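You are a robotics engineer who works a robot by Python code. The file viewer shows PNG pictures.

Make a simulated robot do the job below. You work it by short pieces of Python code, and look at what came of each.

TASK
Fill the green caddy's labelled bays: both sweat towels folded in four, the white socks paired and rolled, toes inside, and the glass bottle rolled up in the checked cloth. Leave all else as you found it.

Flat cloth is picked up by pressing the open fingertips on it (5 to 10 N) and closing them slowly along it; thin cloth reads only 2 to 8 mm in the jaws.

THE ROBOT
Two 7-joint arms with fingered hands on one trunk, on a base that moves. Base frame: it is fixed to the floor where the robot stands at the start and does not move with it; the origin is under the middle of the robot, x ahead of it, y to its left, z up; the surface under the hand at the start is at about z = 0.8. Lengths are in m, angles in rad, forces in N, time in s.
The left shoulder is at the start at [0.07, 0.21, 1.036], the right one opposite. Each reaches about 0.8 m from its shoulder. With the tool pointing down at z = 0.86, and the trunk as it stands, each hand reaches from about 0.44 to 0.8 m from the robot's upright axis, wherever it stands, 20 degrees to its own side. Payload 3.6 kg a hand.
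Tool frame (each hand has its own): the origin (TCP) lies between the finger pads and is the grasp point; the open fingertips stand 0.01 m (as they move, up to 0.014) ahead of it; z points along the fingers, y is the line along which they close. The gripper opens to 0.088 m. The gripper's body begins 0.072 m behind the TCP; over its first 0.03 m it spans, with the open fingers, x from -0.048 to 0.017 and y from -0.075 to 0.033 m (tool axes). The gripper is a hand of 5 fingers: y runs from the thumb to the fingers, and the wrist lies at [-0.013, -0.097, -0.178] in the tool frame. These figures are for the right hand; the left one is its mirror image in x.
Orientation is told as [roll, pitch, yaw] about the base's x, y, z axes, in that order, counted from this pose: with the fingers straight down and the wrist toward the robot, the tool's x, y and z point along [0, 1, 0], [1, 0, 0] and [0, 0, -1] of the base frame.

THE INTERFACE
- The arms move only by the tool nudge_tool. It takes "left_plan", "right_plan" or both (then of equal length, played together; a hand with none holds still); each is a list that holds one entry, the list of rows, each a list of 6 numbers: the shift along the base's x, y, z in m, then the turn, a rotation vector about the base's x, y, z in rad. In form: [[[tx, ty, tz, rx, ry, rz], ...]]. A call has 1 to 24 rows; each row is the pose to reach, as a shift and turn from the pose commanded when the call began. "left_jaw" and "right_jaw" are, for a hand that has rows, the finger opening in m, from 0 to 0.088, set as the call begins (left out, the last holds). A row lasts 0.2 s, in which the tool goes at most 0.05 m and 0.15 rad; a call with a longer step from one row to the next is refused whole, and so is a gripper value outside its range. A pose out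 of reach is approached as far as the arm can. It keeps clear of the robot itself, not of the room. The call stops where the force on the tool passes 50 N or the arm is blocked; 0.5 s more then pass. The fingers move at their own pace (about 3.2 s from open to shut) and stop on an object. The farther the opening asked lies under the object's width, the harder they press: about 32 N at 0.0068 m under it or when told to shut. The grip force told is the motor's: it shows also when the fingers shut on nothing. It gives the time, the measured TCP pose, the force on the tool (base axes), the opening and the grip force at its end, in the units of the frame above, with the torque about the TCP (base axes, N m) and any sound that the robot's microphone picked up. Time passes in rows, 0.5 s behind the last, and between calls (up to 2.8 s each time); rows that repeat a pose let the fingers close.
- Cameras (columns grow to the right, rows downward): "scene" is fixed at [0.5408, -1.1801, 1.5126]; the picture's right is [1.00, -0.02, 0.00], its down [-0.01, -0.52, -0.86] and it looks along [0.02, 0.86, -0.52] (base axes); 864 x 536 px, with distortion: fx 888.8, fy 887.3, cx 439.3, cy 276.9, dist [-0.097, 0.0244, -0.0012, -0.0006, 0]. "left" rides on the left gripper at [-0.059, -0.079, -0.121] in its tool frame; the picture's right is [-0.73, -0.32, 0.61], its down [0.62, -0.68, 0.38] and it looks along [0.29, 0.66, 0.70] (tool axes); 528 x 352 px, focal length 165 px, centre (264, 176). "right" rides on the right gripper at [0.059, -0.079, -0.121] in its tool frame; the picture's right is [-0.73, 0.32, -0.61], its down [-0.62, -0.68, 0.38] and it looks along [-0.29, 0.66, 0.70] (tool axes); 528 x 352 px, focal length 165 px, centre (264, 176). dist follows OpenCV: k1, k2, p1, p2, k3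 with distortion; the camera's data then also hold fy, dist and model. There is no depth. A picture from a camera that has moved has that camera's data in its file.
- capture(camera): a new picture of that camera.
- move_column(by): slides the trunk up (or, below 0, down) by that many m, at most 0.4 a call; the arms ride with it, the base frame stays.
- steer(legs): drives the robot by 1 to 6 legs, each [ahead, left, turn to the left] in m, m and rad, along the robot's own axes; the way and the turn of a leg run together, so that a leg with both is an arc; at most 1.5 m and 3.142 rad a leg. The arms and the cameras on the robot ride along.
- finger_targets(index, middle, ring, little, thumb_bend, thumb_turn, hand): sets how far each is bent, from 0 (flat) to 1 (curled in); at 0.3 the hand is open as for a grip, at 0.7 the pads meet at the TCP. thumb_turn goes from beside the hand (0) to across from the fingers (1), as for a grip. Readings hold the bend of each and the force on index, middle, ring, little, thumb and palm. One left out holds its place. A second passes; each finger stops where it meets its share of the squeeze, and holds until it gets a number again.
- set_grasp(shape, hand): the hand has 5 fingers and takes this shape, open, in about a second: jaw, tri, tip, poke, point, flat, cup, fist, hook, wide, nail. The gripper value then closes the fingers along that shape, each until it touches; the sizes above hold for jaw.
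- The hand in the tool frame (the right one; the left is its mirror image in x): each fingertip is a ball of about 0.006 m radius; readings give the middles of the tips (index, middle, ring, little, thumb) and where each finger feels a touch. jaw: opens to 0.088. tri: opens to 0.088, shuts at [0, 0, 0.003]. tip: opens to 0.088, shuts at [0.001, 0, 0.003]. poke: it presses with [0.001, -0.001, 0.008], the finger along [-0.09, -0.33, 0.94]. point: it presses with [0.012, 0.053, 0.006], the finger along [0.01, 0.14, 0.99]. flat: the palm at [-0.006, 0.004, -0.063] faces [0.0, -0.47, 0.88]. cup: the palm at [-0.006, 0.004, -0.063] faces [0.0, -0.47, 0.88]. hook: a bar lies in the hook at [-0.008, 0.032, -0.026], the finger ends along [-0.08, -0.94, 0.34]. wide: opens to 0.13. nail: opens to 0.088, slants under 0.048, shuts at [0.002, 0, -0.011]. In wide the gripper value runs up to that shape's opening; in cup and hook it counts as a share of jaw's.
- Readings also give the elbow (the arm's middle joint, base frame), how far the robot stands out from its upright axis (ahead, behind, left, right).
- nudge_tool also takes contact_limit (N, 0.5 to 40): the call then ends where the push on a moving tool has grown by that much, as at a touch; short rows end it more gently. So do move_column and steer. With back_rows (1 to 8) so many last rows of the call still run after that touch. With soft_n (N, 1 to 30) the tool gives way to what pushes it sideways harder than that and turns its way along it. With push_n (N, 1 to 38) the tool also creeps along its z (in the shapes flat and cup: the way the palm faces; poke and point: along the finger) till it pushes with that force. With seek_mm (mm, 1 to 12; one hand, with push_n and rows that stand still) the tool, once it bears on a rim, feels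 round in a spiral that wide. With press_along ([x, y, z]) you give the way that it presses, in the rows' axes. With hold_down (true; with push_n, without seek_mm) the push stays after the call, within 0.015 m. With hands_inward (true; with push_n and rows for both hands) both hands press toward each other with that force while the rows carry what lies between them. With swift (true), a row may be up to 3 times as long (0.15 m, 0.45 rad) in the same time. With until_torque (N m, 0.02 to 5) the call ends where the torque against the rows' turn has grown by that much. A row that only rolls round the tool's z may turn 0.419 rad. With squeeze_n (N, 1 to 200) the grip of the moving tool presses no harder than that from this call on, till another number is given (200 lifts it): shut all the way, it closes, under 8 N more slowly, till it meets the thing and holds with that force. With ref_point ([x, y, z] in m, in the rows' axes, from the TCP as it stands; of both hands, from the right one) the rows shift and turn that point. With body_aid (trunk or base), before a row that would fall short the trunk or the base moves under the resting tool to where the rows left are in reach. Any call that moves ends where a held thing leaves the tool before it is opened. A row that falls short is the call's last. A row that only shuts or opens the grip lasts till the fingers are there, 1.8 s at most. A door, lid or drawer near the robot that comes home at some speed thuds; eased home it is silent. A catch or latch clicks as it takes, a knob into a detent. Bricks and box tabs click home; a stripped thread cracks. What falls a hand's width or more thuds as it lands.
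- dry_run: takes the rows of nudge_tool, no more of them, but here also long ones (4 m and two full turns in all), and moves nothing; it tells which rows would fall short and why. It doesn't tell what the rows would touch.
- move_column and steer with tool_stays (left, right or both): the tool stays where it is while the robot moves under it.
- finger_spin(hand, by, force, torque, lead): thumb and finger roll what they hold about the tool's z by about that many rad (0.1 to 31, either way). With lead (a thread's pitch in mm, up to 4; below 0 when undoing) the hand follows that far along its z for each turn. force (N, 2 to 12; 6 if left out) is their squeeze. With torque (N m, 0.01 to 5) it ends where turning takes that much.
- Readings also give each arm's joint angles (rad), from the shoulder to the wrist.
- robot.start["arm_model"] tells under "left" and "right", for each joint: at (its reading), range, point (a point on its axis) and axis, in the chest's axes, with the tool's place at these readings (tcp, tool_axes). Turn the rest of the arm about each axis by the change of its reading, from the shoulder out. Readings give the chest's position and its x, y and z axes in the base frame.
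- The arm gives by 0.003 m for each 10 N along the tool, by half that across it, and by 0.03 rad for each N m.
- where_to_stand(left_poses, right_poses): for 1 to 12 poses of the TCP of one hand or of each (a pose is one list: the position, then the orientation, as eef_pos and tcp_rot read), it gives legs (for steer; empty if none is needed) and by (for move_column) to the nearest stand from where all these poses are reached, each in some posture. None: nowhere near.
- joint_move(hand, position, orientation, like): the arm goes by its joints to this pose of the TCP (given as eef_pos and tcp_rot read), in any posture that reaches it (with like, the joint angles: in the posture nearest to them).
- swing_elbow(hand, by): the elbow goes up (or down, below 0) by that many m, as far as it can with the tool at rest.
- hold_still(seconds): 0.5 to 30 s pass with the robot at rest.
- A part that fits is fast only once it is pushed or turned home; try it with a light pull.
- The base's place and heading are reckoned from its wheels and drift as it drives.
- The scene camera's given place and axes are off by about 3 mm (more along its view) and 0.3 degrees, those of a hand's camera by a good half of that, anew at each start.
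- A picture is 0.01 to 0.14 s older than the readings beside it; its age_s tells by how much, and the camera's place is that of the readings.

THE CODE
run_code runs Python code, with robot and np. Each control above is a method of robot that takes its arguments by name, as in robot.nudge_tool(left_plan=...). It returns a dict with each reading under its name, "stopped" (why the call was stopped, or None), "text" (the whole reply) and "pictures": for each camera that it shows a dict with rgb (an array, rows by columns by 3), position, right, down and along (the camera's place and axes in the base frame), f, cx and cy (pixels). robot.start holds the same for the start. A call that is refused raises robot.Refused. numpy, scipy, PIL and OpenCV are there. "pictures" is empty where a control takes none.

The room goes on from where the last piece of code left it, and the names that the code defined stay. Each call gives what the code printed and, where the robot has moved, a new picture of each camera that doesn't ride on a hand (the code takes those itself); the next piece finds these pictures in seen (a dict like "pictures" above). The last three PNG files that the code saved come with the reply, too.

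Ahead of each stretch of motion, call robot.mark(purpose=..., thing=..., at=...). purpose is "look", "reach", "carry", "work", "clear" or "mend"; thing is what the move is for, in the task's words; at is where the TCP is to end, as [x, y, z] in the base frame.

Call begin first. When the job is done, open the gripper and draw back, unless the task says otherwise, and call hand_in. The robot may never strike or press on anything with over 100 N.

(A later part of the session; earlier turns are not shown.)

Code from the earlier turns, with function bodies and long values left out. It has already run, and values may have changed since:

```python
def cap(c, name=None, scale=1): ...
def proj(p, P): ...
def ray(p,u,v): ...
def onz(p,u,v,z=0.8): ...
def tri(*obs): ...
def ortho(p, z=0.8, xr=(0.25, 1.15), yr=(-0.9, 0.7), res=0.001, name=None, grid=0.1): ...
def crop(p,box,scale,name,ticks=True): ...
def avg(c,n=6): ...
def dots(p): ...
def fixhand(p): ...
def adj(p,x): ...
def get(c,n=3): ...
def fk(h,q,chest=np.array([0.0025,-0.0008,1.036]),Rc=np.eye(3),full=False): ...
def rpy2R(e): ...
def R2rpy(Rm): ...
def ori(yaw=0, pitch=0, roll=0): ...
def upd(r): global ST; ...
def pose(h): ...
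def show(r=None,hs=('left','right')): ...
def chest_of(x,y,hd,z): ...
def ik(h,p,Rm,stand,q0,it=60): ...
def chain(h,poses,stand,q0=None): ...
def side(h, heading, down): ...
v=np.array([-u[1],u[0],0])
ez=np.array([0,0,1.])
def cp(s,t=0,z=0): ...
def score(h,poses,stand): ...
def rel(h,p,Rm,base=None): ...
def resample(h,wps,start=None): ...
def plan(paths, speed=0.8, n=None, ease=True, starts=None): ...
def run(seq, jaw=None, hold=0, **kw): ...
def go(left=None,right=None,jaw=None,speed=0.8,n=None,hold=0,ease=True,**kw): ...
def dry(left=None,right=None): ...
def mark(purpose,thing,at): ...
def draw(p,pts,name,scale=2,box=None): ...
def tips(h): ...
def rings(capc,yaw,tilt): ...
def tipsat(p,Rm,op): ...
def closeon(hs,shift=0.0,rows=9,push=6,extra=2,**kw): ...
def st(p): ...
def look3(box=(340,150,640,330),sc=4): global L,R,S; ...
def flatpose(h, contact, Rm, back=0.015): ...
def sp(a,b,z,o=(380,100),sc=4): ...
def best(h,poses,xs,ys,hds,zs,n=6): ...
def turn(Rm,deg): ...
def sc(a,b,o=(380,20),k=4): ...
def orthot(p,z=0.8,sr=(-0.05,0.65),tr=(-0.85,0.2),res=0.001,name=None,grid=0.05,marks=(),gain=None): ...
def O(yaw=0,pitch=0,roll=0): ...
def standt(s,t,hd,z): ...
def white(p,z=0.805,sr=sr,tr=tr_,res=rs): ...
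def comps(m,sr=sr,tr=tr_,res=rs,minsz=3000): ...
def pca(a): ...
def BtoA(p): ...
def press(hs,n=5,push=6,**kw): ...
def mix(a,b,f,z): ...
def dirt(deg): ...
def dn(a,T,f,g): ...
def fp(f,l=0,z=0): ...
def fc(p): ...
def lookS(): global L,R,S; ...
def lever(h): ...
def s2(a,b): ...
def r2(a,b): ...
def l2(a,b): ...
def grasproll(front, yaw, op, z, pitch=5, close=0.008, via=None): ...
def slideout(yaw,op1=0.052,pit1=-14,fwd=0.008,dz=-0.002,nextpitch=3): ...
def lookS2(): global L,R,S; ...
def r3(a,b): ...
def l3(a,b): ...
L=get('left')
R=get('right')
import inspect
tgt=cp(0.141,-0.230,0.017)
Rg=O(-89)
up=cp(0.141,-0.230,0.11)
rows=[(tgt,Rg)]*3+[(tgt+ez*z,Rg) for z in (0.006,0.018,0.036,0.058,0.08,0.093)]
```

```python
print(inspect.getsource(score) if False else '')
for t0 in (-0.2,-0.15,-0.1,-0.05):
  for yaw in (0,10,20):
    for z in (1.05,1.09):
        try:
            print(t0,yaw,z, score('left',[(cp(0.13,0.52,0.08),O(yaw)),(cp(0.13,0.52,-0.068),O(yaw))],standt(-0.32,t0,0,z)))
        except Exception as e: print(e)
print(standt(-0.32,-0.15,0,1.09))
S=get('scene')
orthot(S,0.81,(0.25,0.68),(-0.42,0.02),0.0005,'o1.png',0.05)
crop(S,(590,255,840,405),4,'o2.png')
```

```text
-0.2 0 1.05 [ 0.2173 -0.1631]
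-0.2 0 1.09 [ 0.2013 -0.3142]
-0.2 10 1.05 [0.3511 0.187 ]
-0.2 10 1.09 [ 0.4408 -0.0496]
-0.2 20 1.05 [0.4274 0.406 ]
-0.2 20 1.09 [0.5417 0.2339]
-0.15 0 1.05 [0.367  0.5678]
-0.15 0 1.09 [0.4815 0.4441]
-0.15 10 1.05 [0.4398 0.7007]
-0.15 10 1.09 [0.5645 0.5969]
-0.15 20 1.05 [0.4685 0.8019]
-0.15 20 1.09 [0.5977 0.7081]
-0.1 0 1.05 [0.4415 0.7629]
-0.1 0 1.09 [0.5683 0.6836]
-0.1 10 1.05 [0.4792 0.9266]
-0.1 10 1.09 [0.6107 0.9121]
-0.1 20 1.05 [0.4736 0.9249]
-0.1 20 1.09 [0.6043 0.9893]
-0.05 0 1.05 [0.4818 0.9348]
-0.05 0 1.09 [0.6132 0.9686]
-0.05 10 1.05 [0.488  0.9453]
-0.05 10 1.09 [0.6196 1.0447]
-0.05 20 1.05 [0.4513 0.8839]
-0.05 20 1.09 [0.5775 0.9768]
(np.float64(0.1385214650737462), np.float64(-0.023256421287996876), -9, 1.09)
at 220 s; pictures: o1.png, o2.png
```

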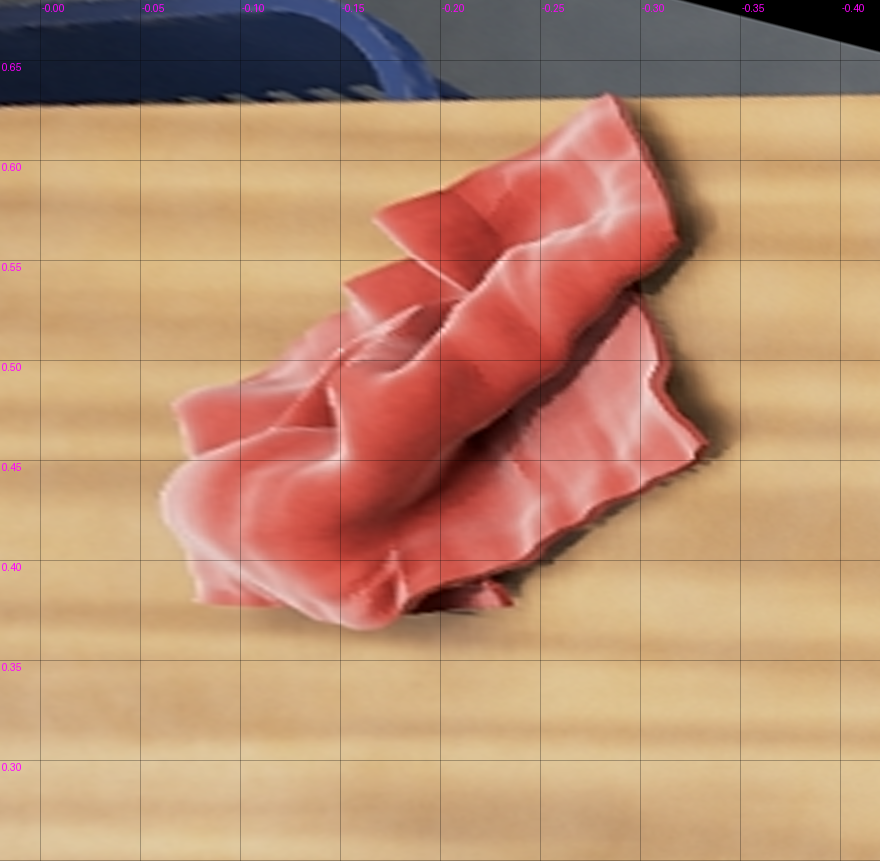

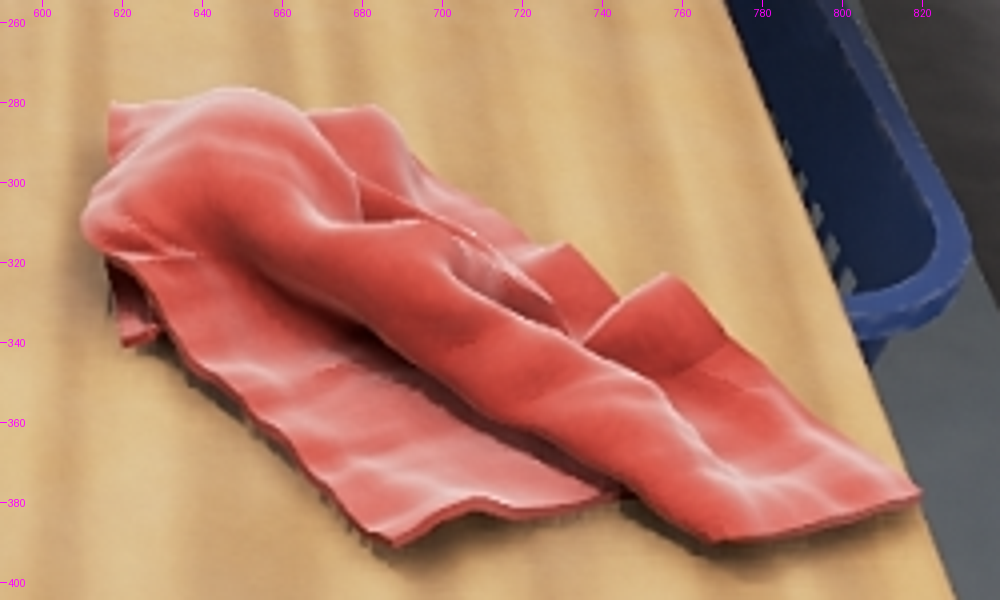

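```python
ab=cp(0.11,0.52,0.06)
mark('carry','white socks (roll)',ab)
upd(robot.steer(legs=[[0.025,0.26,0]]))
show(hs=('left','right'))
p,Rr=pose('left'); print(st(p))
path=[(cp(0.15,0.2,0.12),O(-45)),(cp(0.125,0.42,0.10),O(-8)),(ab,O(5))]
print(dry(left=path+[(cp(0.13,0.52,-0.068),O(5))]))
```

```text
t 229.1 stopped: None base [0.1362, 0.0048, -0.156] chest z 1.0886
  left [0.6462, 0.0793, 0.9098] [  0.3  -0.2 -98. ] F [-0.3, -0.8, 0.1] open 0.0217 grip 0.8 ff [0.1, 0.0, 0.1, 0.0, 0.1, 0.1] q [1.529, 0.939, -1.513, 1.74, 2.016, -1.134, -0.853] elb [0.477, 0.395, 1.082]
  right [0.629, -0.2129, 0.96] [ 0.1 -0.2 16.2] F [0.4, -0.4, 0.6] open 0.0557 grip 0.0 ff [0.0, 0.0, 0.0, 0.1, 0.0, 0.1] q [1.766, 0.918, -1.642, 2.016, 1.286, -1.091, 0.757] elb [0.34, -0.471, 1.127]
[0.1655 0.0305 0.1098]
every row is in reach
every row is in reach
left fingertips at the last pose, as now bent (base frame): [[0.706, 0.561, 0.729], [0.706, 0.575, 0.729], [0.703, 0.589, 0.731], [0.704, 0.602, 0.742], [0.67, 0.569, 0.729]]
at 229 s; pictures: scene
```

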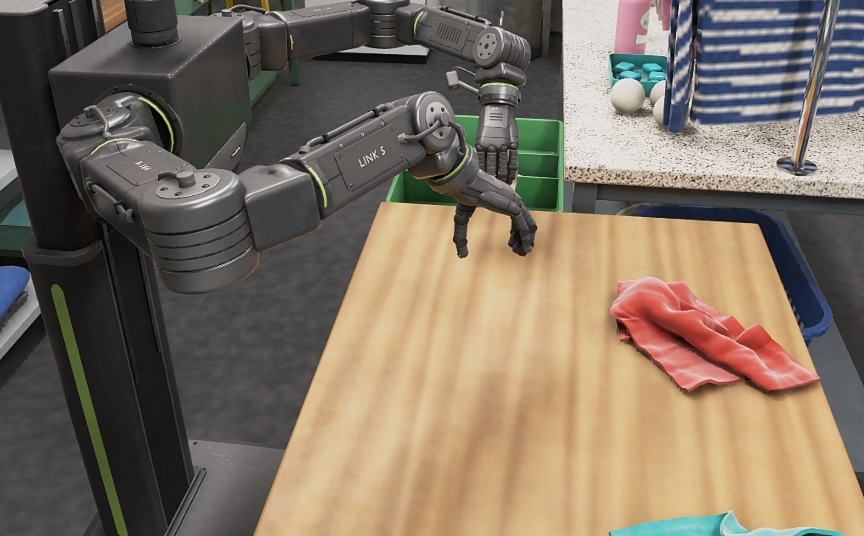

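```python
r=go(left=path,speed=0.8)
show(hs=('left',))
look3((370,90,590,230),4)
orthot(L,0.78,(-0.08,0.33),(0.3,0.66),0.0005,'c2.png',0.05)
```

```text
t 236.8 stopped: None base [0.1362, 0.0045, -0.156] chest z 1.0848
  left [0.6677, 0.5704, 0.8598] [ 0.1  0.3 -4.4] F [-0.1, -1.5, 0.7] open 0.0217 grip 0.5 ff [0.0, 0.0, 0.1, 0.1, 0.0, 0.0] q [1.34, 1.642, -1.515, 1.288, 1.864, -0.796, -0.387] elb [0.294, 0.503, 1.085]
at 237 s; pictures: scene, c1.png, c3.png, c2.png
```

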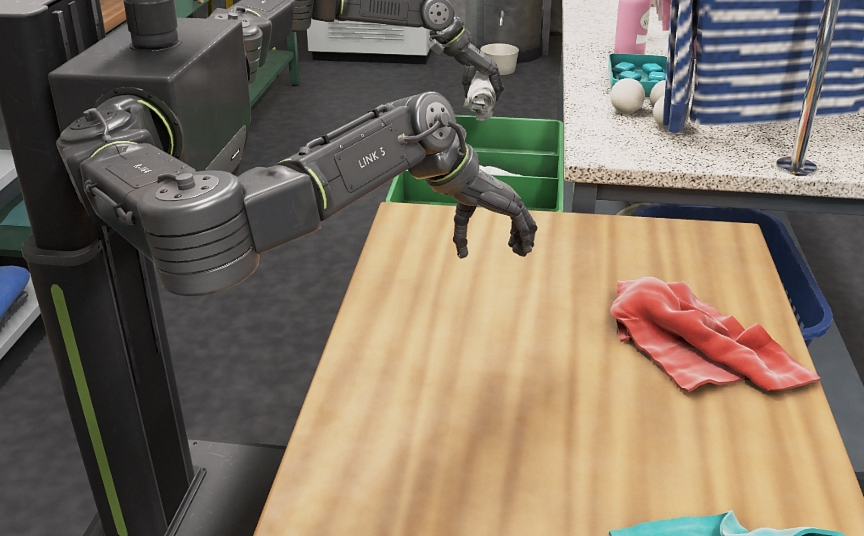

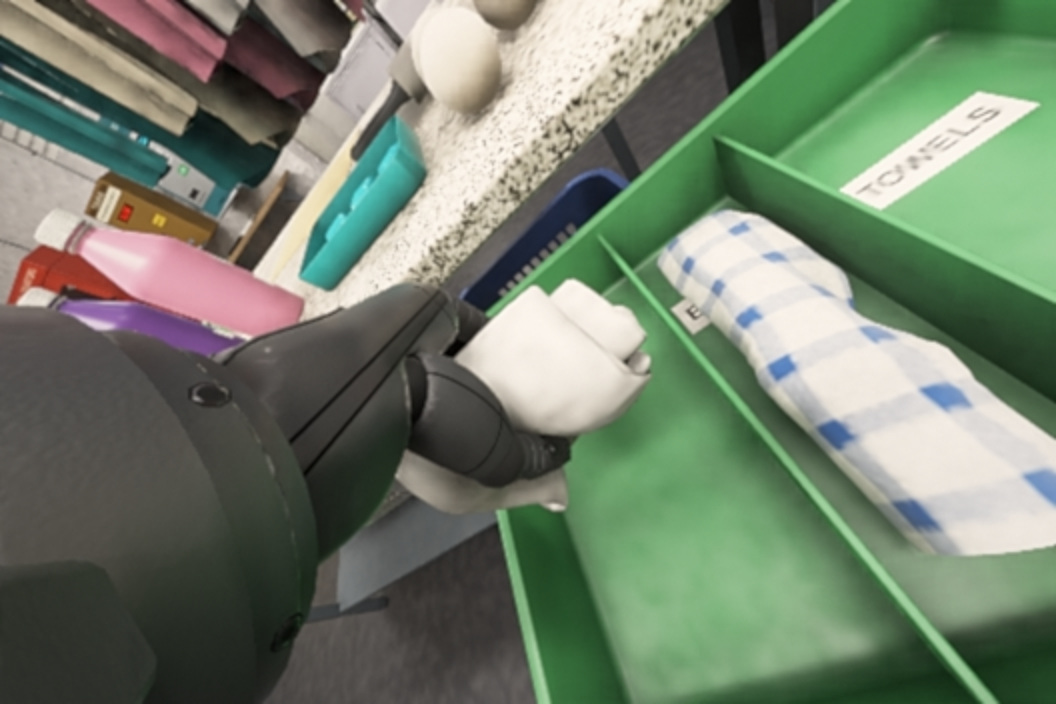

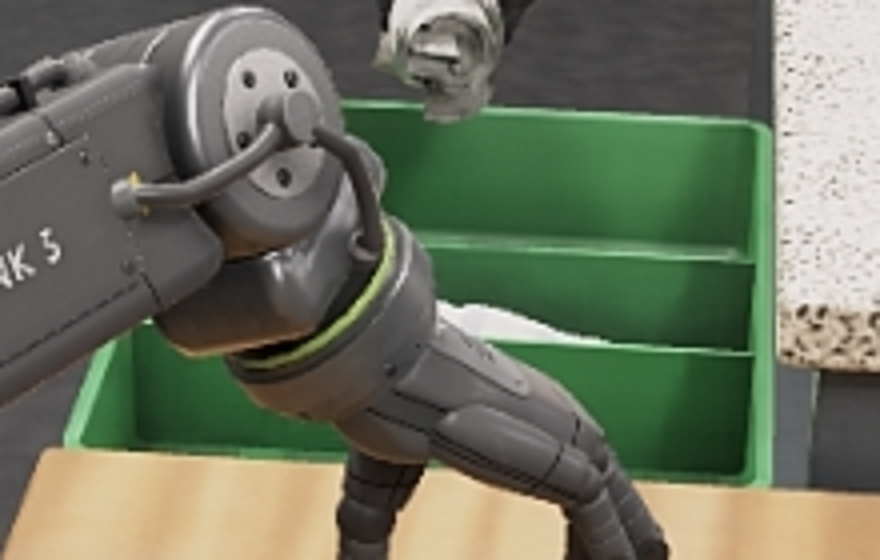

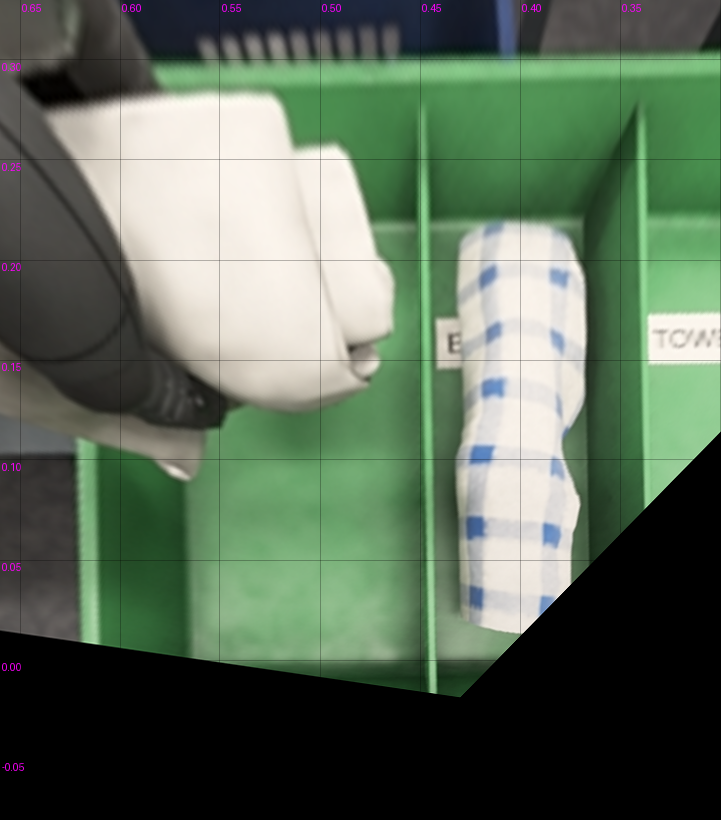

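```python
S=get('scene',8)
crop(S,(450,65,520,130),12,'o1.png')
for t in tips('left'): print(np.round(proj(S,t),1), np.round(st(t),3))
for uu,vv in ((483,120),(464,105),(497,100),(480,88)):
    o,d=ray(S,uu,vv) if isinstance(ray(S,uu,vv),tuple) else (S['position'],ray(S,uu,vv))
    o=np.array(o); 
    # intersect with plane t=0.5
    k=(0.5-st(o)[1])/(d@v); print(uu,vv,np.round(st(o+k*d),3))
```

```text
[486.3 102.7] [0.129 0.516 0.056]
[485.9 100.1] [0.127 0.529 0.057]
[483.8  96.7] [0.122 0.543 0.059]
[484.3  89.5] [0.121 0.556 0.07 ]
[469.3 101.2] [0.094 0.517 0.057]
483 120 [0.125 0.5   0.024]
464 105 [0.084 0.5   0.055]
497 100 [0.152 0.5   0.069]
480 88 [0.117 0.5   0.093]
at 237 s; pictures: o1.png
```

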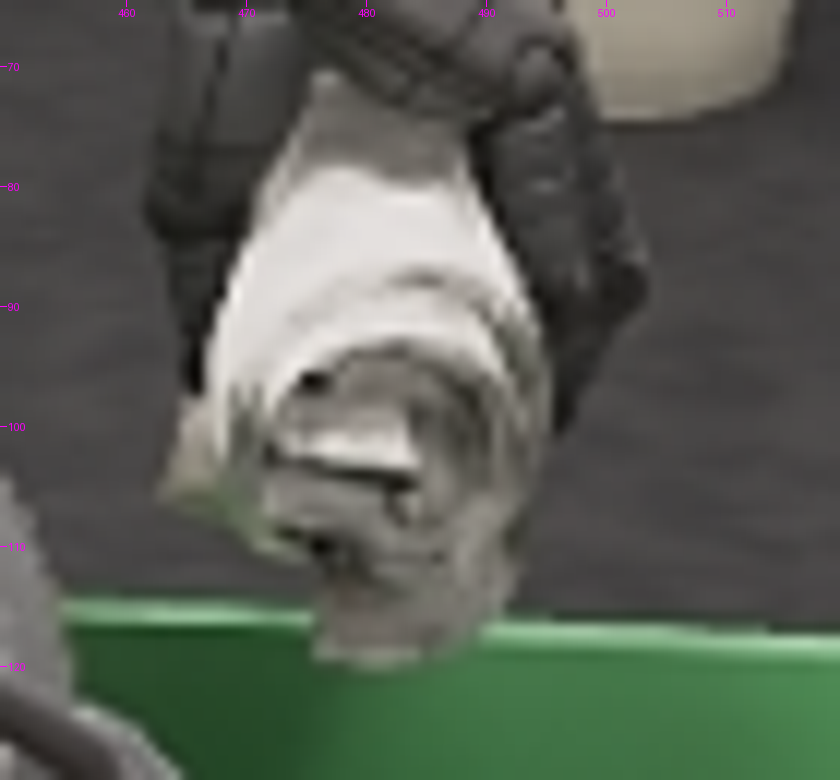

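```python
dn=cp(0.135,0.527,-0.066)
mark('carry','white socks (roll)',dn)
R5=O(3)
rows=[(cp(0.11,0.523,0.045),R5),(cp(0.11,0.526,0.015),R5),(cp(0.11,0.527,-0.015),R5),(cp(0.112,0.527,-0.038),R5),(cp(0.118,0.527,-0.051),R5),(cp(0.126,0.527,-0.059),R5),(cp(0.132,0.527,-0.064),R5),(dn,R5)]
r=run({'left':rows})
show(hs=('left',))
look3((420,60,580,200),5)
```

```text
t 239.2 stopped: None base [0.1362, 0.0045, -0.156] chest z 1.0848
  left [0.6934, 0.5743, 0.7345] [ 0.  -0.1 -5.5] F [-0.8, -0.3, 0.2] open 0.0217 grip 1.0 ff [0.1, 0.0, 0.0, 0.0, 0.0, 0.0] q [1.091, 1.381, -1.642, 0.937, 2.363, -0.545, -0.822] elb [0.3601, 0.48, 1.043]
at 240 s; pictures: scene, c1.png, c2.png, c3.png
```

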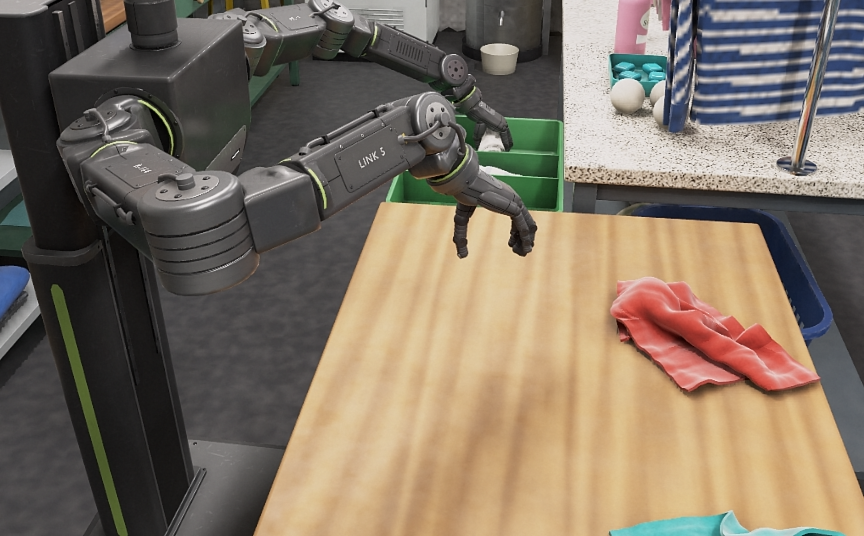

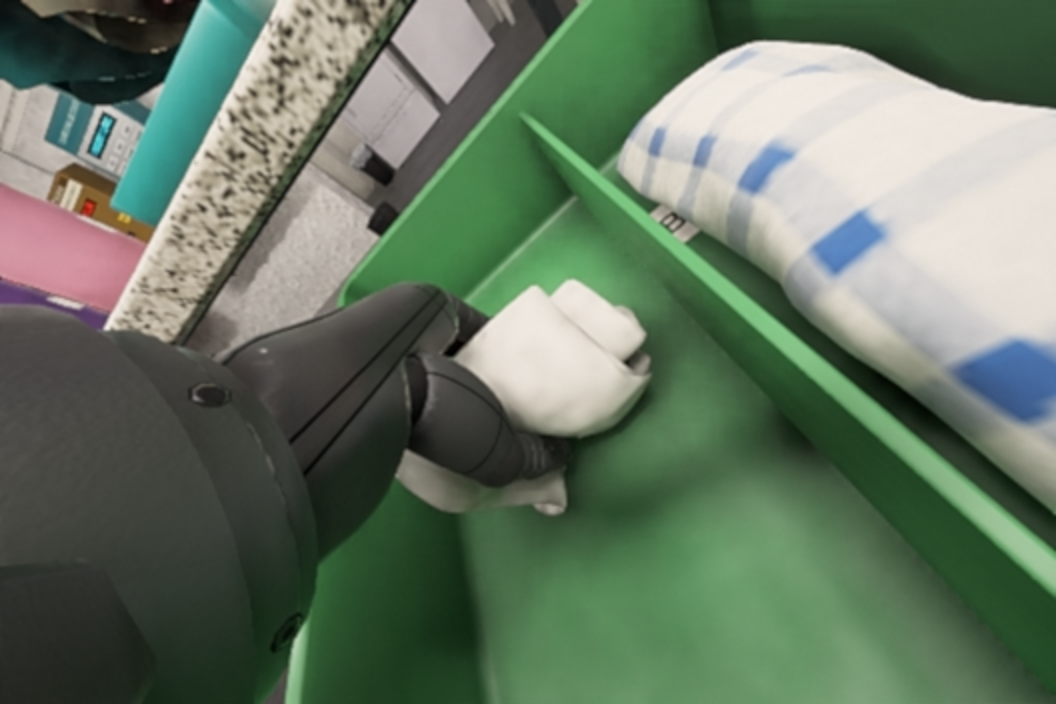

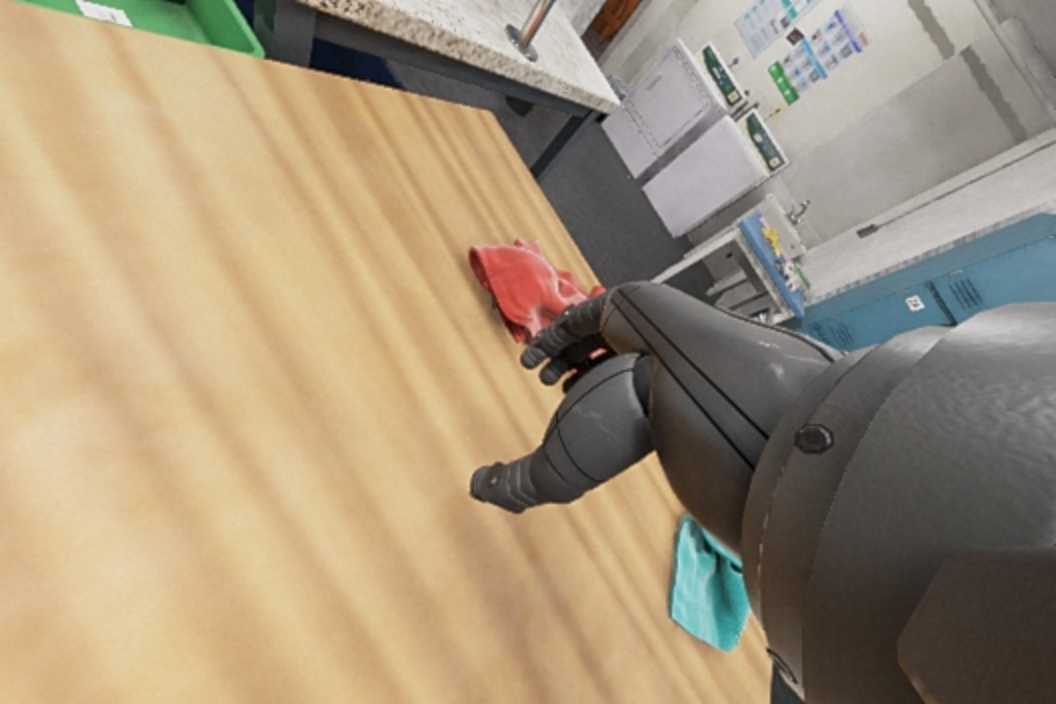

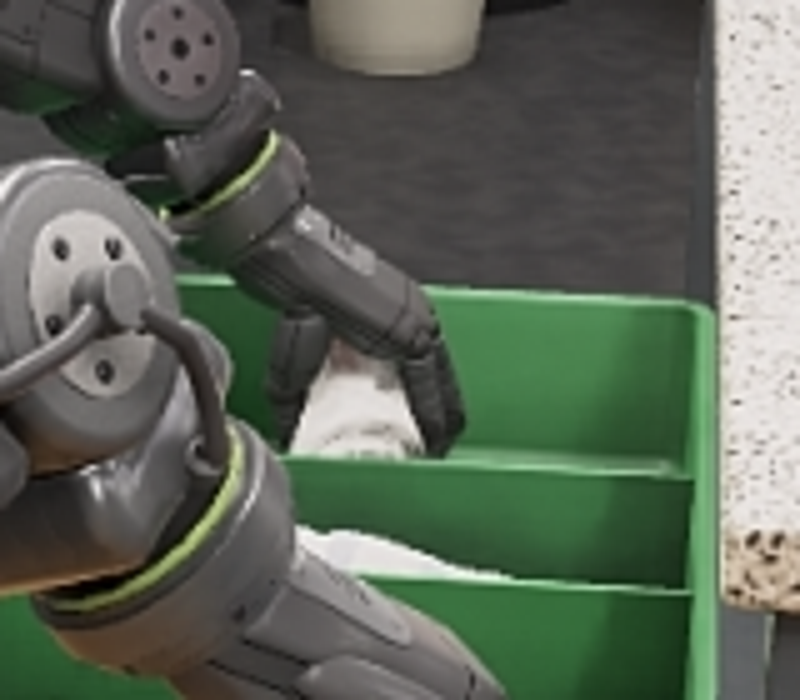

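```python
mark('clear','white socks (roll)',cp(0.135,0.527,0.08))
r=run({'left':[(dn,R5)]*10},{'left':0.095})
show(hs=('left',))
print([np.round(st(t),3) for t in tips('left')])
look3((420,60,580,200),5)
```

```text
t 242.1 stopped: None base [0.1362, 0.0045, -0.156] chest z 1.0848
  left [0.6935, 0.5748, 0.7341] [-0.1  0.  -6. ] F [-1.1, -0.6, 0.9] open 0.0946 grip 0.1 ff [0.1, 0.0, 0.0, 0.1, 0.0, 0.0] q [1.084, 1.377, -1.635, 0.927, 2.375, -0.555, -0.841] elb [0.361, 0.479, 1.042]
[array([ 0.187,  0.524, -0.067]), array([ 0.188,  0.539, -0.067]), array([ 0.187,  0.552, -0.065]), array([ 0.186,  0.566, -0.047]), array([ 0.082,  0.525, -0.066])]
at 242 s; pictures: scene, c1.png, c2.png, c3.png
```

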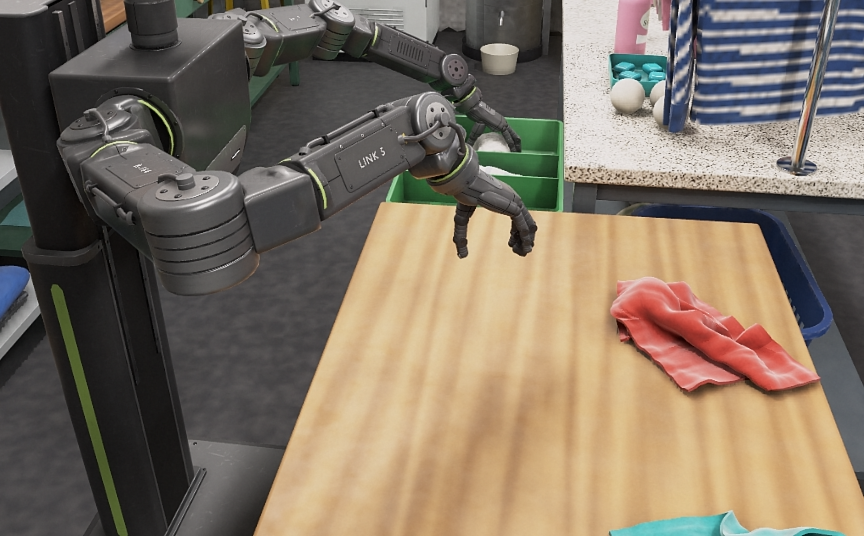

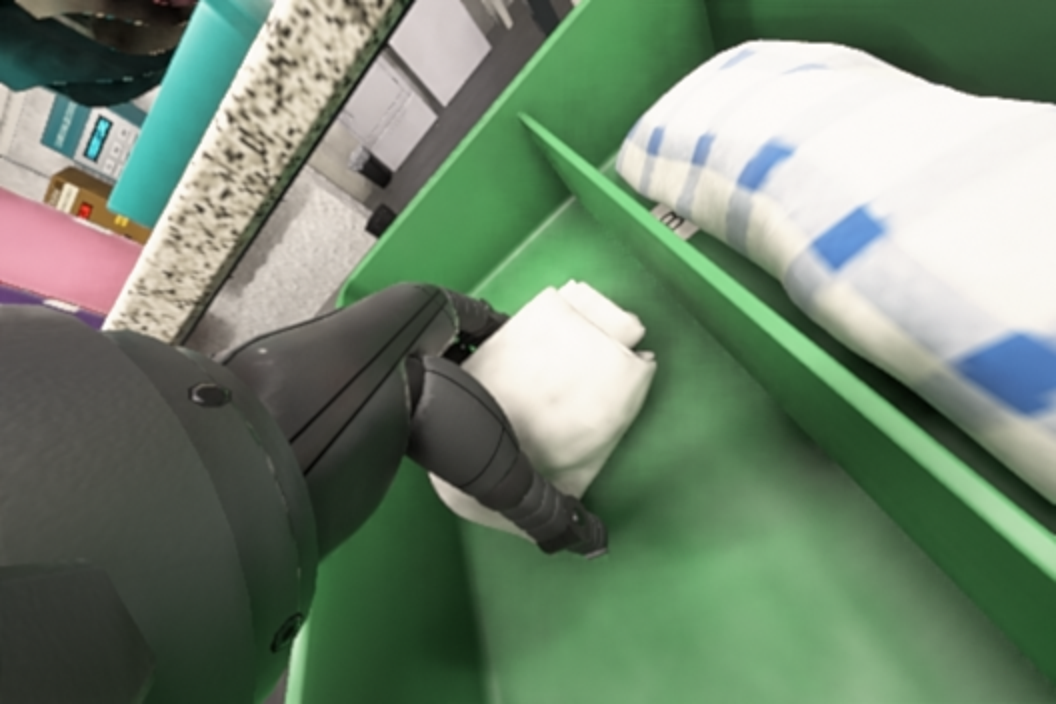

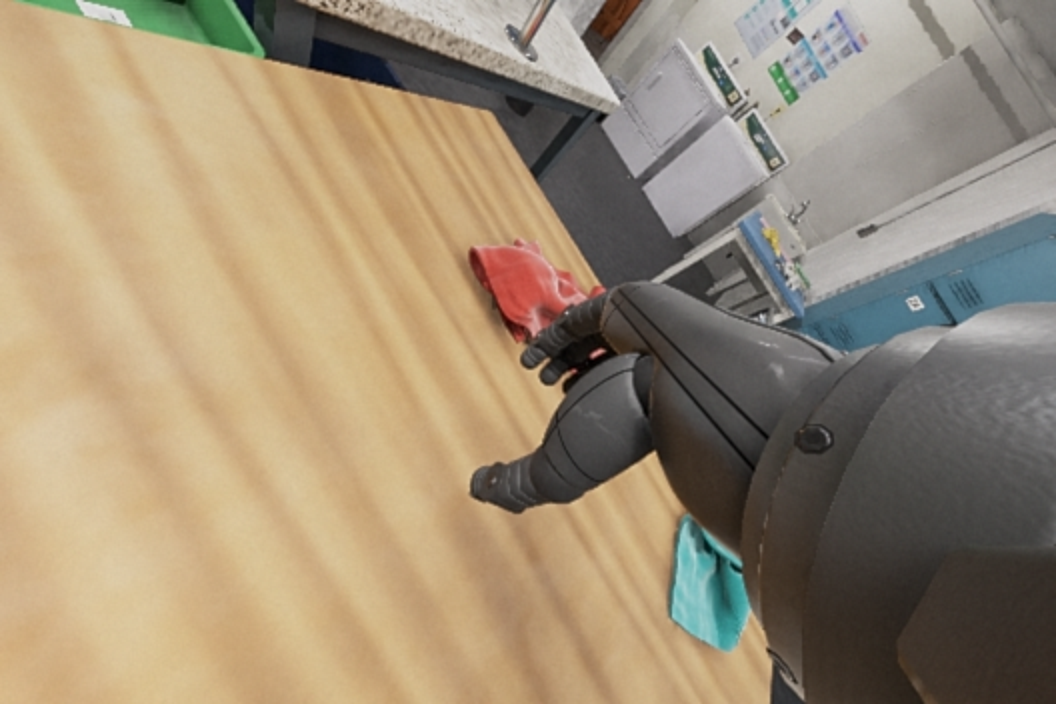

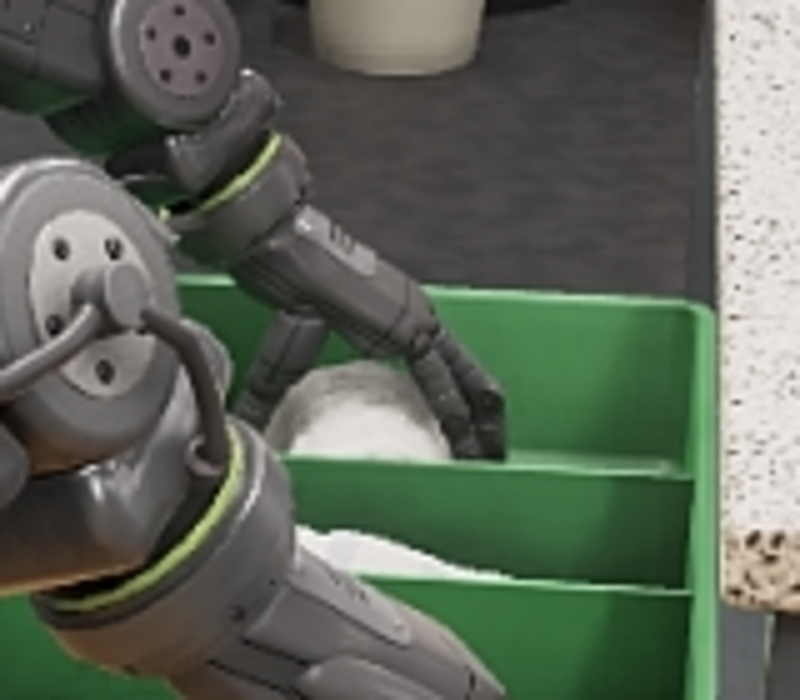

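```python
mark('clear','white socks (roll)',cp(0.125,0.50,0.09))
r=go(left=[(cp(0.133,0.527,0.0),O(3)),(cp(0.125,0.50,0.09),O(-5))],right=[(cp(0.26,-0.2,0.15),O(15)),(cp(0.33,-0.16,0.125),O(5))],jaw={'left':0.115,'right':0.075},speed=0.55)
show(hs=('left','right'))
look3((420,60,580,200),5)
```

```text
t 244.4 stopped: None base [0.1362, 0.0045, -0.156] chest z 1.084
  left [0.6797, 0.5493, 0.8903] [  0.   0. -14.] F [-0.1, -0.7, -0.1] open 0.1148 grip 0.2 ff [0.0, 0.1, 0.0, 0.1, 0.0, 0.0] q [1.388, 1.606, -1.443, 1.258, 1.913, -0.941, -0.546] elb [0.305, 0.501, 1.084]
  right [0.7791, -0.1349, 0.925] [ 0.   0.  -3.9] F [-0.6, -0.2, 0.9] open 0.0758 grip 0.1 ff [0.1, 0.1, 0.0, 0.1, 0.0, 0.0] q [1.679, 0.325, -1.679, 1.299, 1.154, -1.134, 1.007] elb [0.456, -0.332, 1.113]
at 244 s; pictures: scene, c1.png, c2.png, c3.png
```

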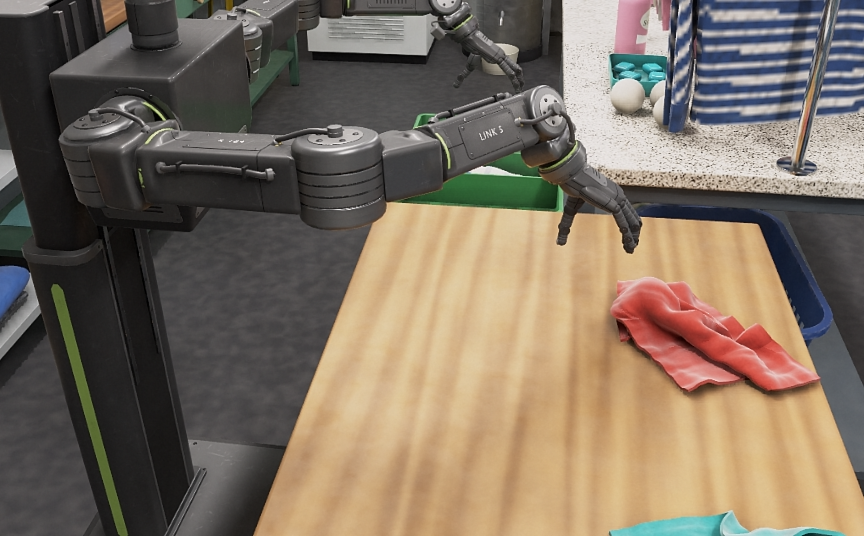

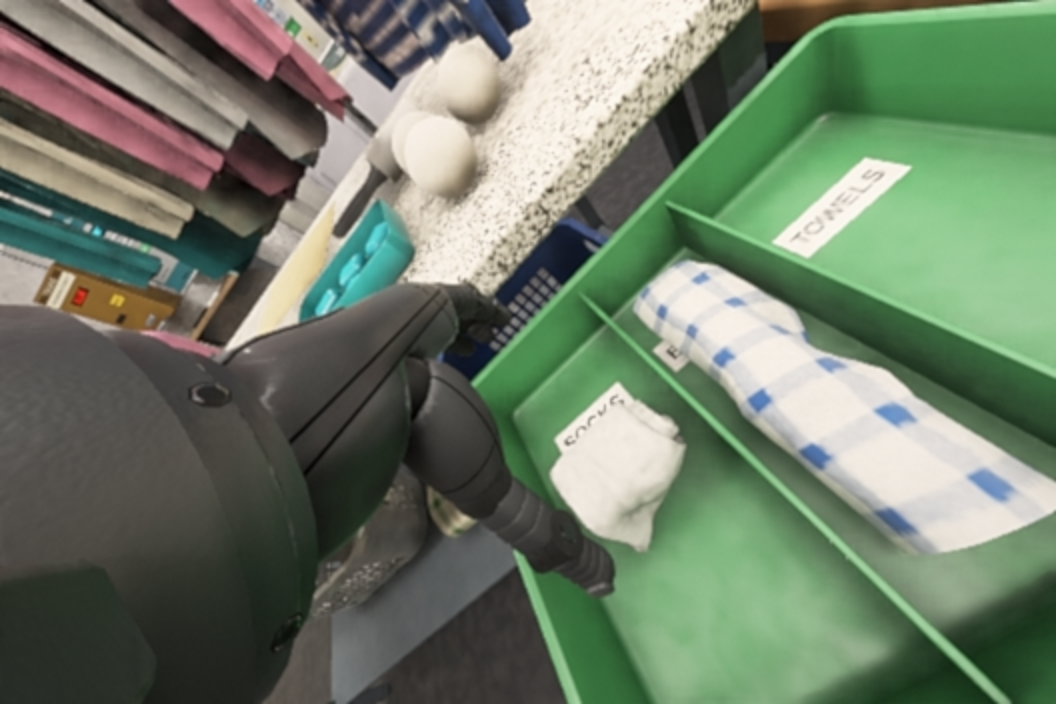

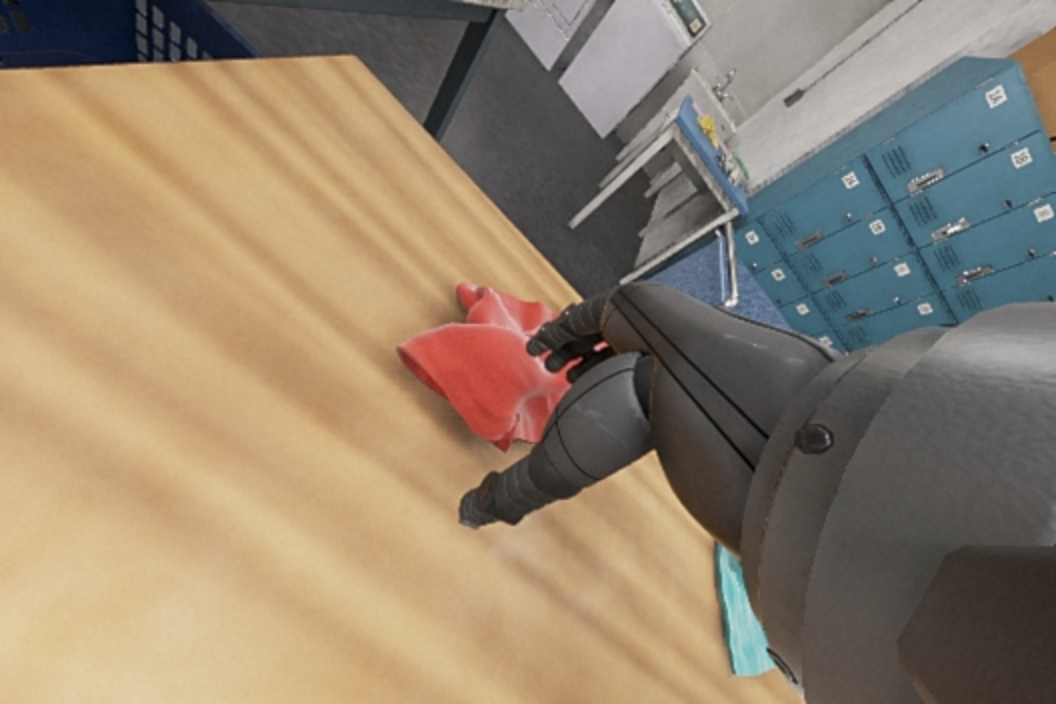

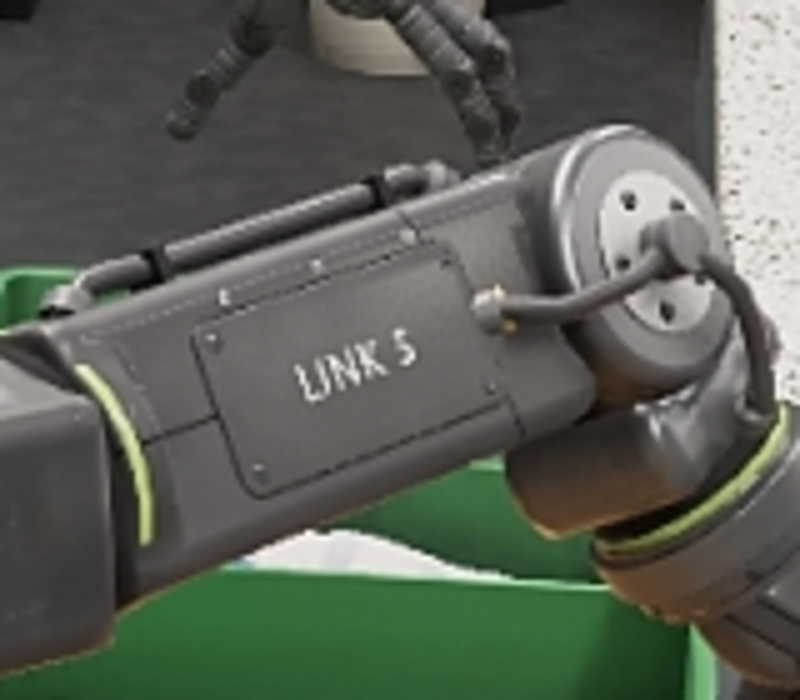

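```python
crop(R,(185,125,305,245),7,'o1.png')
crop(L,(260,175,360,290),7,'o2.png')
orthot(R,0.82,(0.3,0.6),(-0.3,0.0),0.0004,'o3.png',0.05)
```

```text
at 244 s; pictures: o1.png, o2.png, o3.png
```

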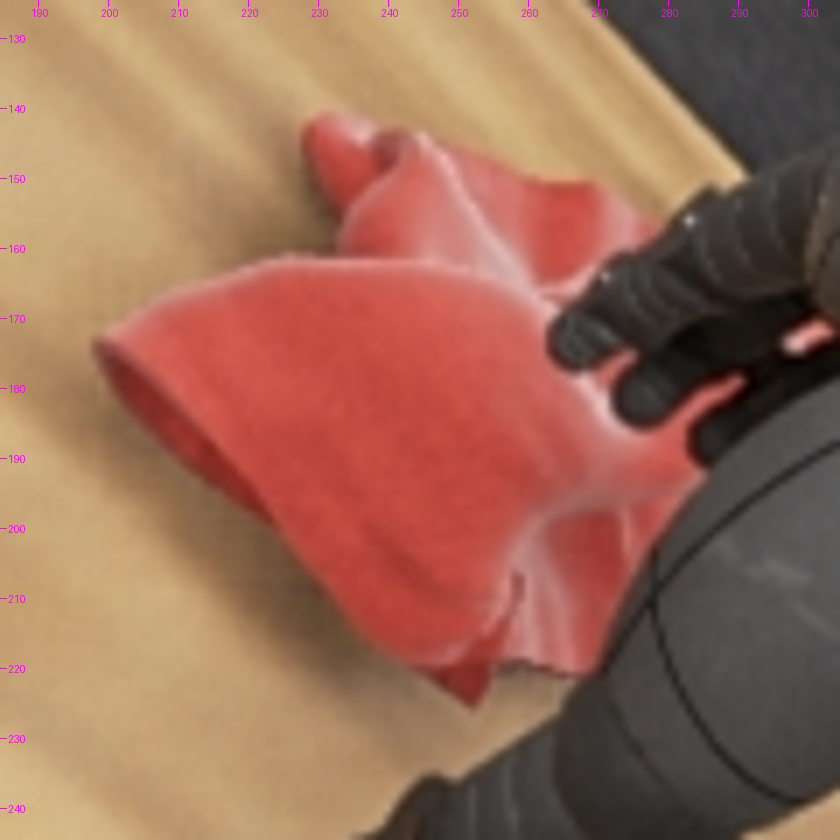

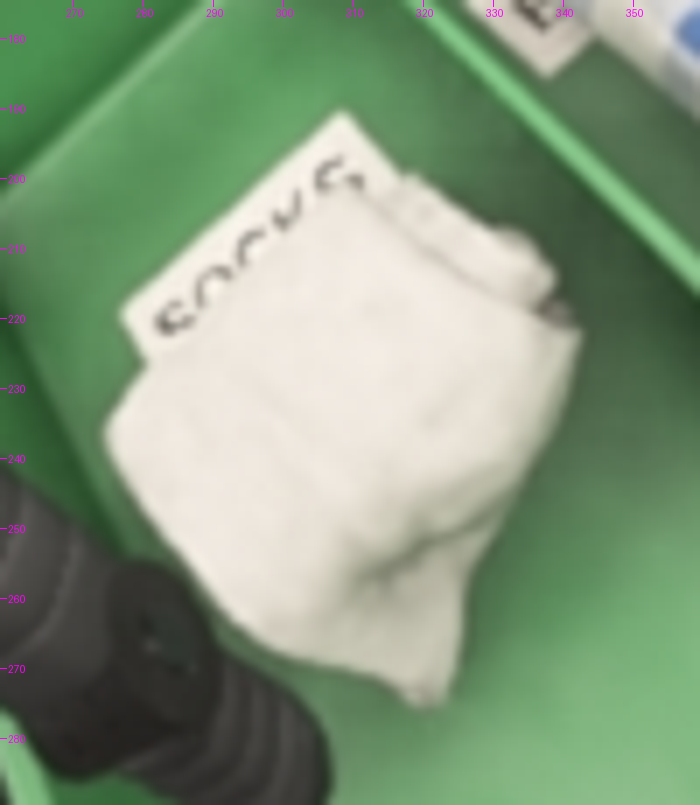

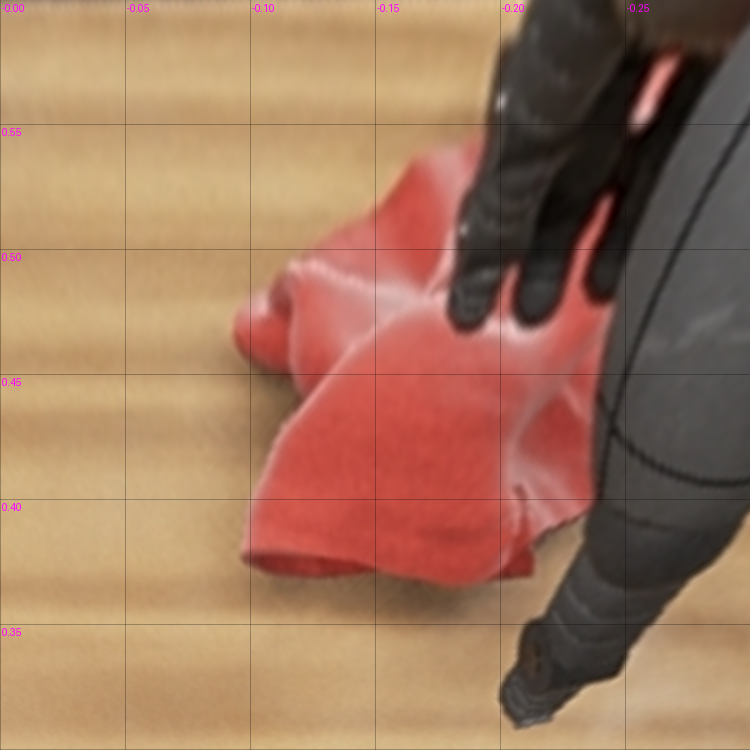

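```python
P=cp(0.425,-0.16,0.02)
print(dry(right=[(cp(0.42,-0.16,0.07),O(-5)),(P,O(-8)),(cp(0.29,-0.16,0.017),O(24)),(cp(0.15,-0.16,0.017),O(56))]))
print(score('right',[(P,O(-8)),(P,O(5)),(cp(0.15,-0.16,0.017),O(56))],standt(-0.325,-0.12,0,1.085)))
print(score('right',[(cp(0.32,-0.21,0.011),O(10)),(cp(0.15,-0.25,0.47),O(10)),(cp(0.15,-0.25,0.47),O(10,40)),(cp(0.25,-0.25,0.47),O(10,40))],standt(-0.325,-0.12,0,1.085)))
print(score('right',[(cp(0.32,-0.21,0.011),O(10)),(cp(0.15,-0.25,0.47),O(10)),(cp(0.15,-0.25,0.47),O(10,40)),(cp(0.25,-0.25,0.47),O(10,40))],standt(-0.325,-0.12,0,1.3)))
```

```text
right hand would fall short: row 1, 2 (row 1: the arm is stretched; short by 0.003 m and 0.0 rad; another posture of the arm reaches the last pose; with body_aid the robot looks for a place from which the rows are in reach)
right hand would fall short: row 1, 2 (row 1: the arm is stretched; short by 0.003 m and 0.0 rad; another posture of the arm reaches the last pose; with body_aid the robot looks for a place from which the rows are in reach)
right fingertips at the last pose, as now bent (base frame): [[0.628, -0.071, 0.814], [0.639, -0.081, 0.813], [0.648, -0.09, 0.817], [0.658, -0.099, 0.831], [0.571, -0.138, 0.814]]
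[-0.1469 -0.1167  0.531 ]
[ 0.4228 -0.0951  0.1613  0.2916]
[ 0.4225  0.1751 -0.4467  0.2946]
at 244 s; pictures: scene
```

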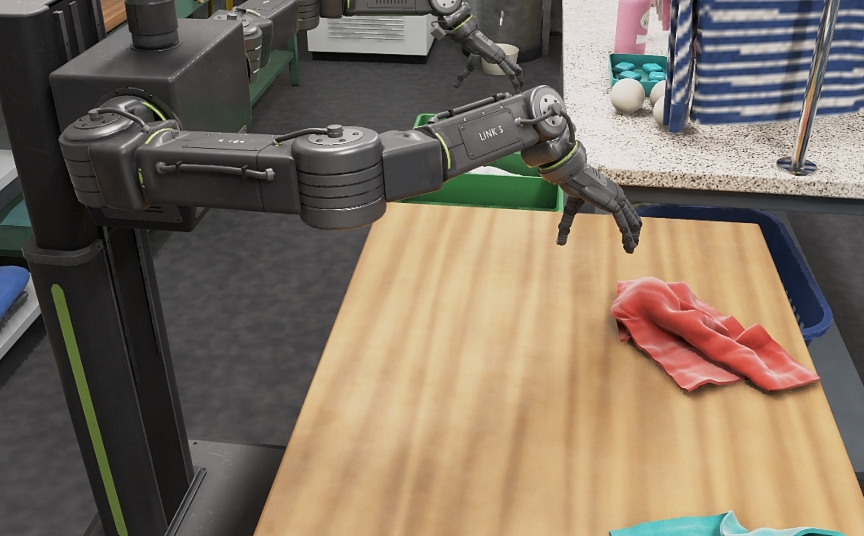

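```python
for s_,yw,pt in ((0.405,0,3),(0.41,0,5),(0.405,-10,3),(0.40,0,0)):
    P=cp(s_,-0.155,0.015)
    print(s_,yw,pt,score('right',[(P,O(yw,pt))],standt(-0.325,-0.12,0,1.085)))
    dry(right=[(cp(s_-0.01,-0.155,0.07),O(yw,pt)),(P,O(yw,pt)),(cp(0.29,-0.155,0.015),O(yw+32)),(cp(0.14,-0.155,0.015),O(yw+64))])
```

```text
0.405 0 3 [0.3632]
every row is in reach
0.41 0 5 [0.3668]
every row is in reach
0.405 -10 3 [0.287]
every row is in reach
0.4 0 0 [0.3167]
every row is in reach
at 244 s; pictures: scene
```

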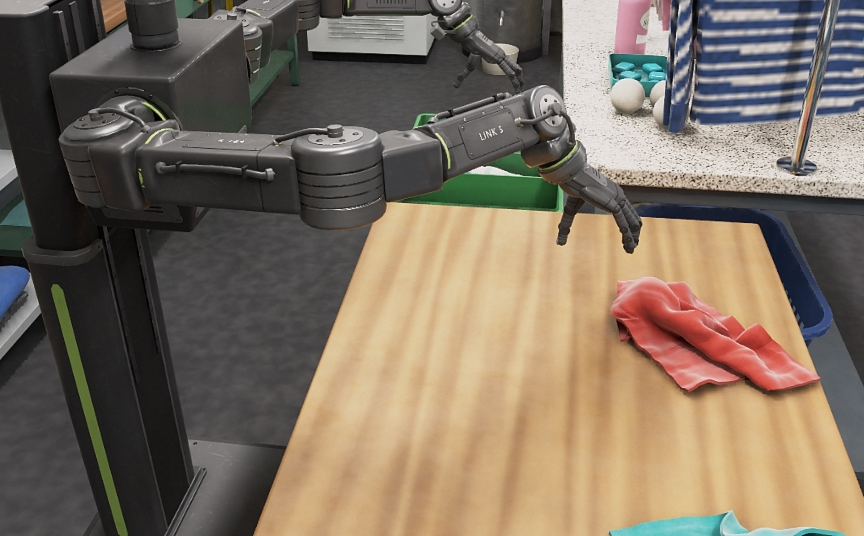

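```python
P=cp(0.41,-0.155,0.02)
mark('reach','red sweat towel',P)
upd(robot.set_grasp(shape='jaw',hand='left'))
r=go(left=[(cp(0.15,0.33,0.13),O(-15)),(cp(0.2,0.16,0.14),O(-25))],right=[(cp(0.385,-0.157,0.11),O(2,2)),(cp(0.408,-0.155,0.075),O(0,4)),(P,O(0,4))],jaw={'left':0.04,'right':0.04},speed=0.7)
show(hs=('left','right'))
print([np.round(st(t),3) for t in tips('right')])
look3((540,200,840,420),3)
```

```text
t 249.3 stopped: None base [0.1362, 0.0045, -0.156] chest z 1.0854
  left [0.6998, 0.2017, 0.9399] [  0.1  -0.2 -34.2] F [-0.6, -0.6, 0.4] open 0.0395 grip 0.1 ff [0.0, 0.0, 0.0, 0.1, 0.0, 0.0] q [1.513, 1.243, -1.398, 1.908, 1.433, -1.058, 0.258] elb [0.408, 0.457, 1.083]
  right [0.8599, -0.1422, 0.8282] [-0.3 -5.  -9.3] F [-1.4, -0.5, 18.3] open 0.0391 grip 0.0 ff [0.0, 0.1, 0.1, 0.0, 0.0, 0.1] q [1.457, 0.01, -1.716, 0.627, 1.07, -0.845, 0.876] elb [0.477, -0.238, 1.047]
[array([ 0.437, -0.149,  0.026]), array([ 0.437, -0.164,  0.028]), array([ 0.437, -0.178,  0.031]), array([ 0.438, -0.192,  0.041]), array([ 0.385, -0.155,  0.023])]
at 249 s; pictures: scene, c1.png, c2.png, c3.png
```

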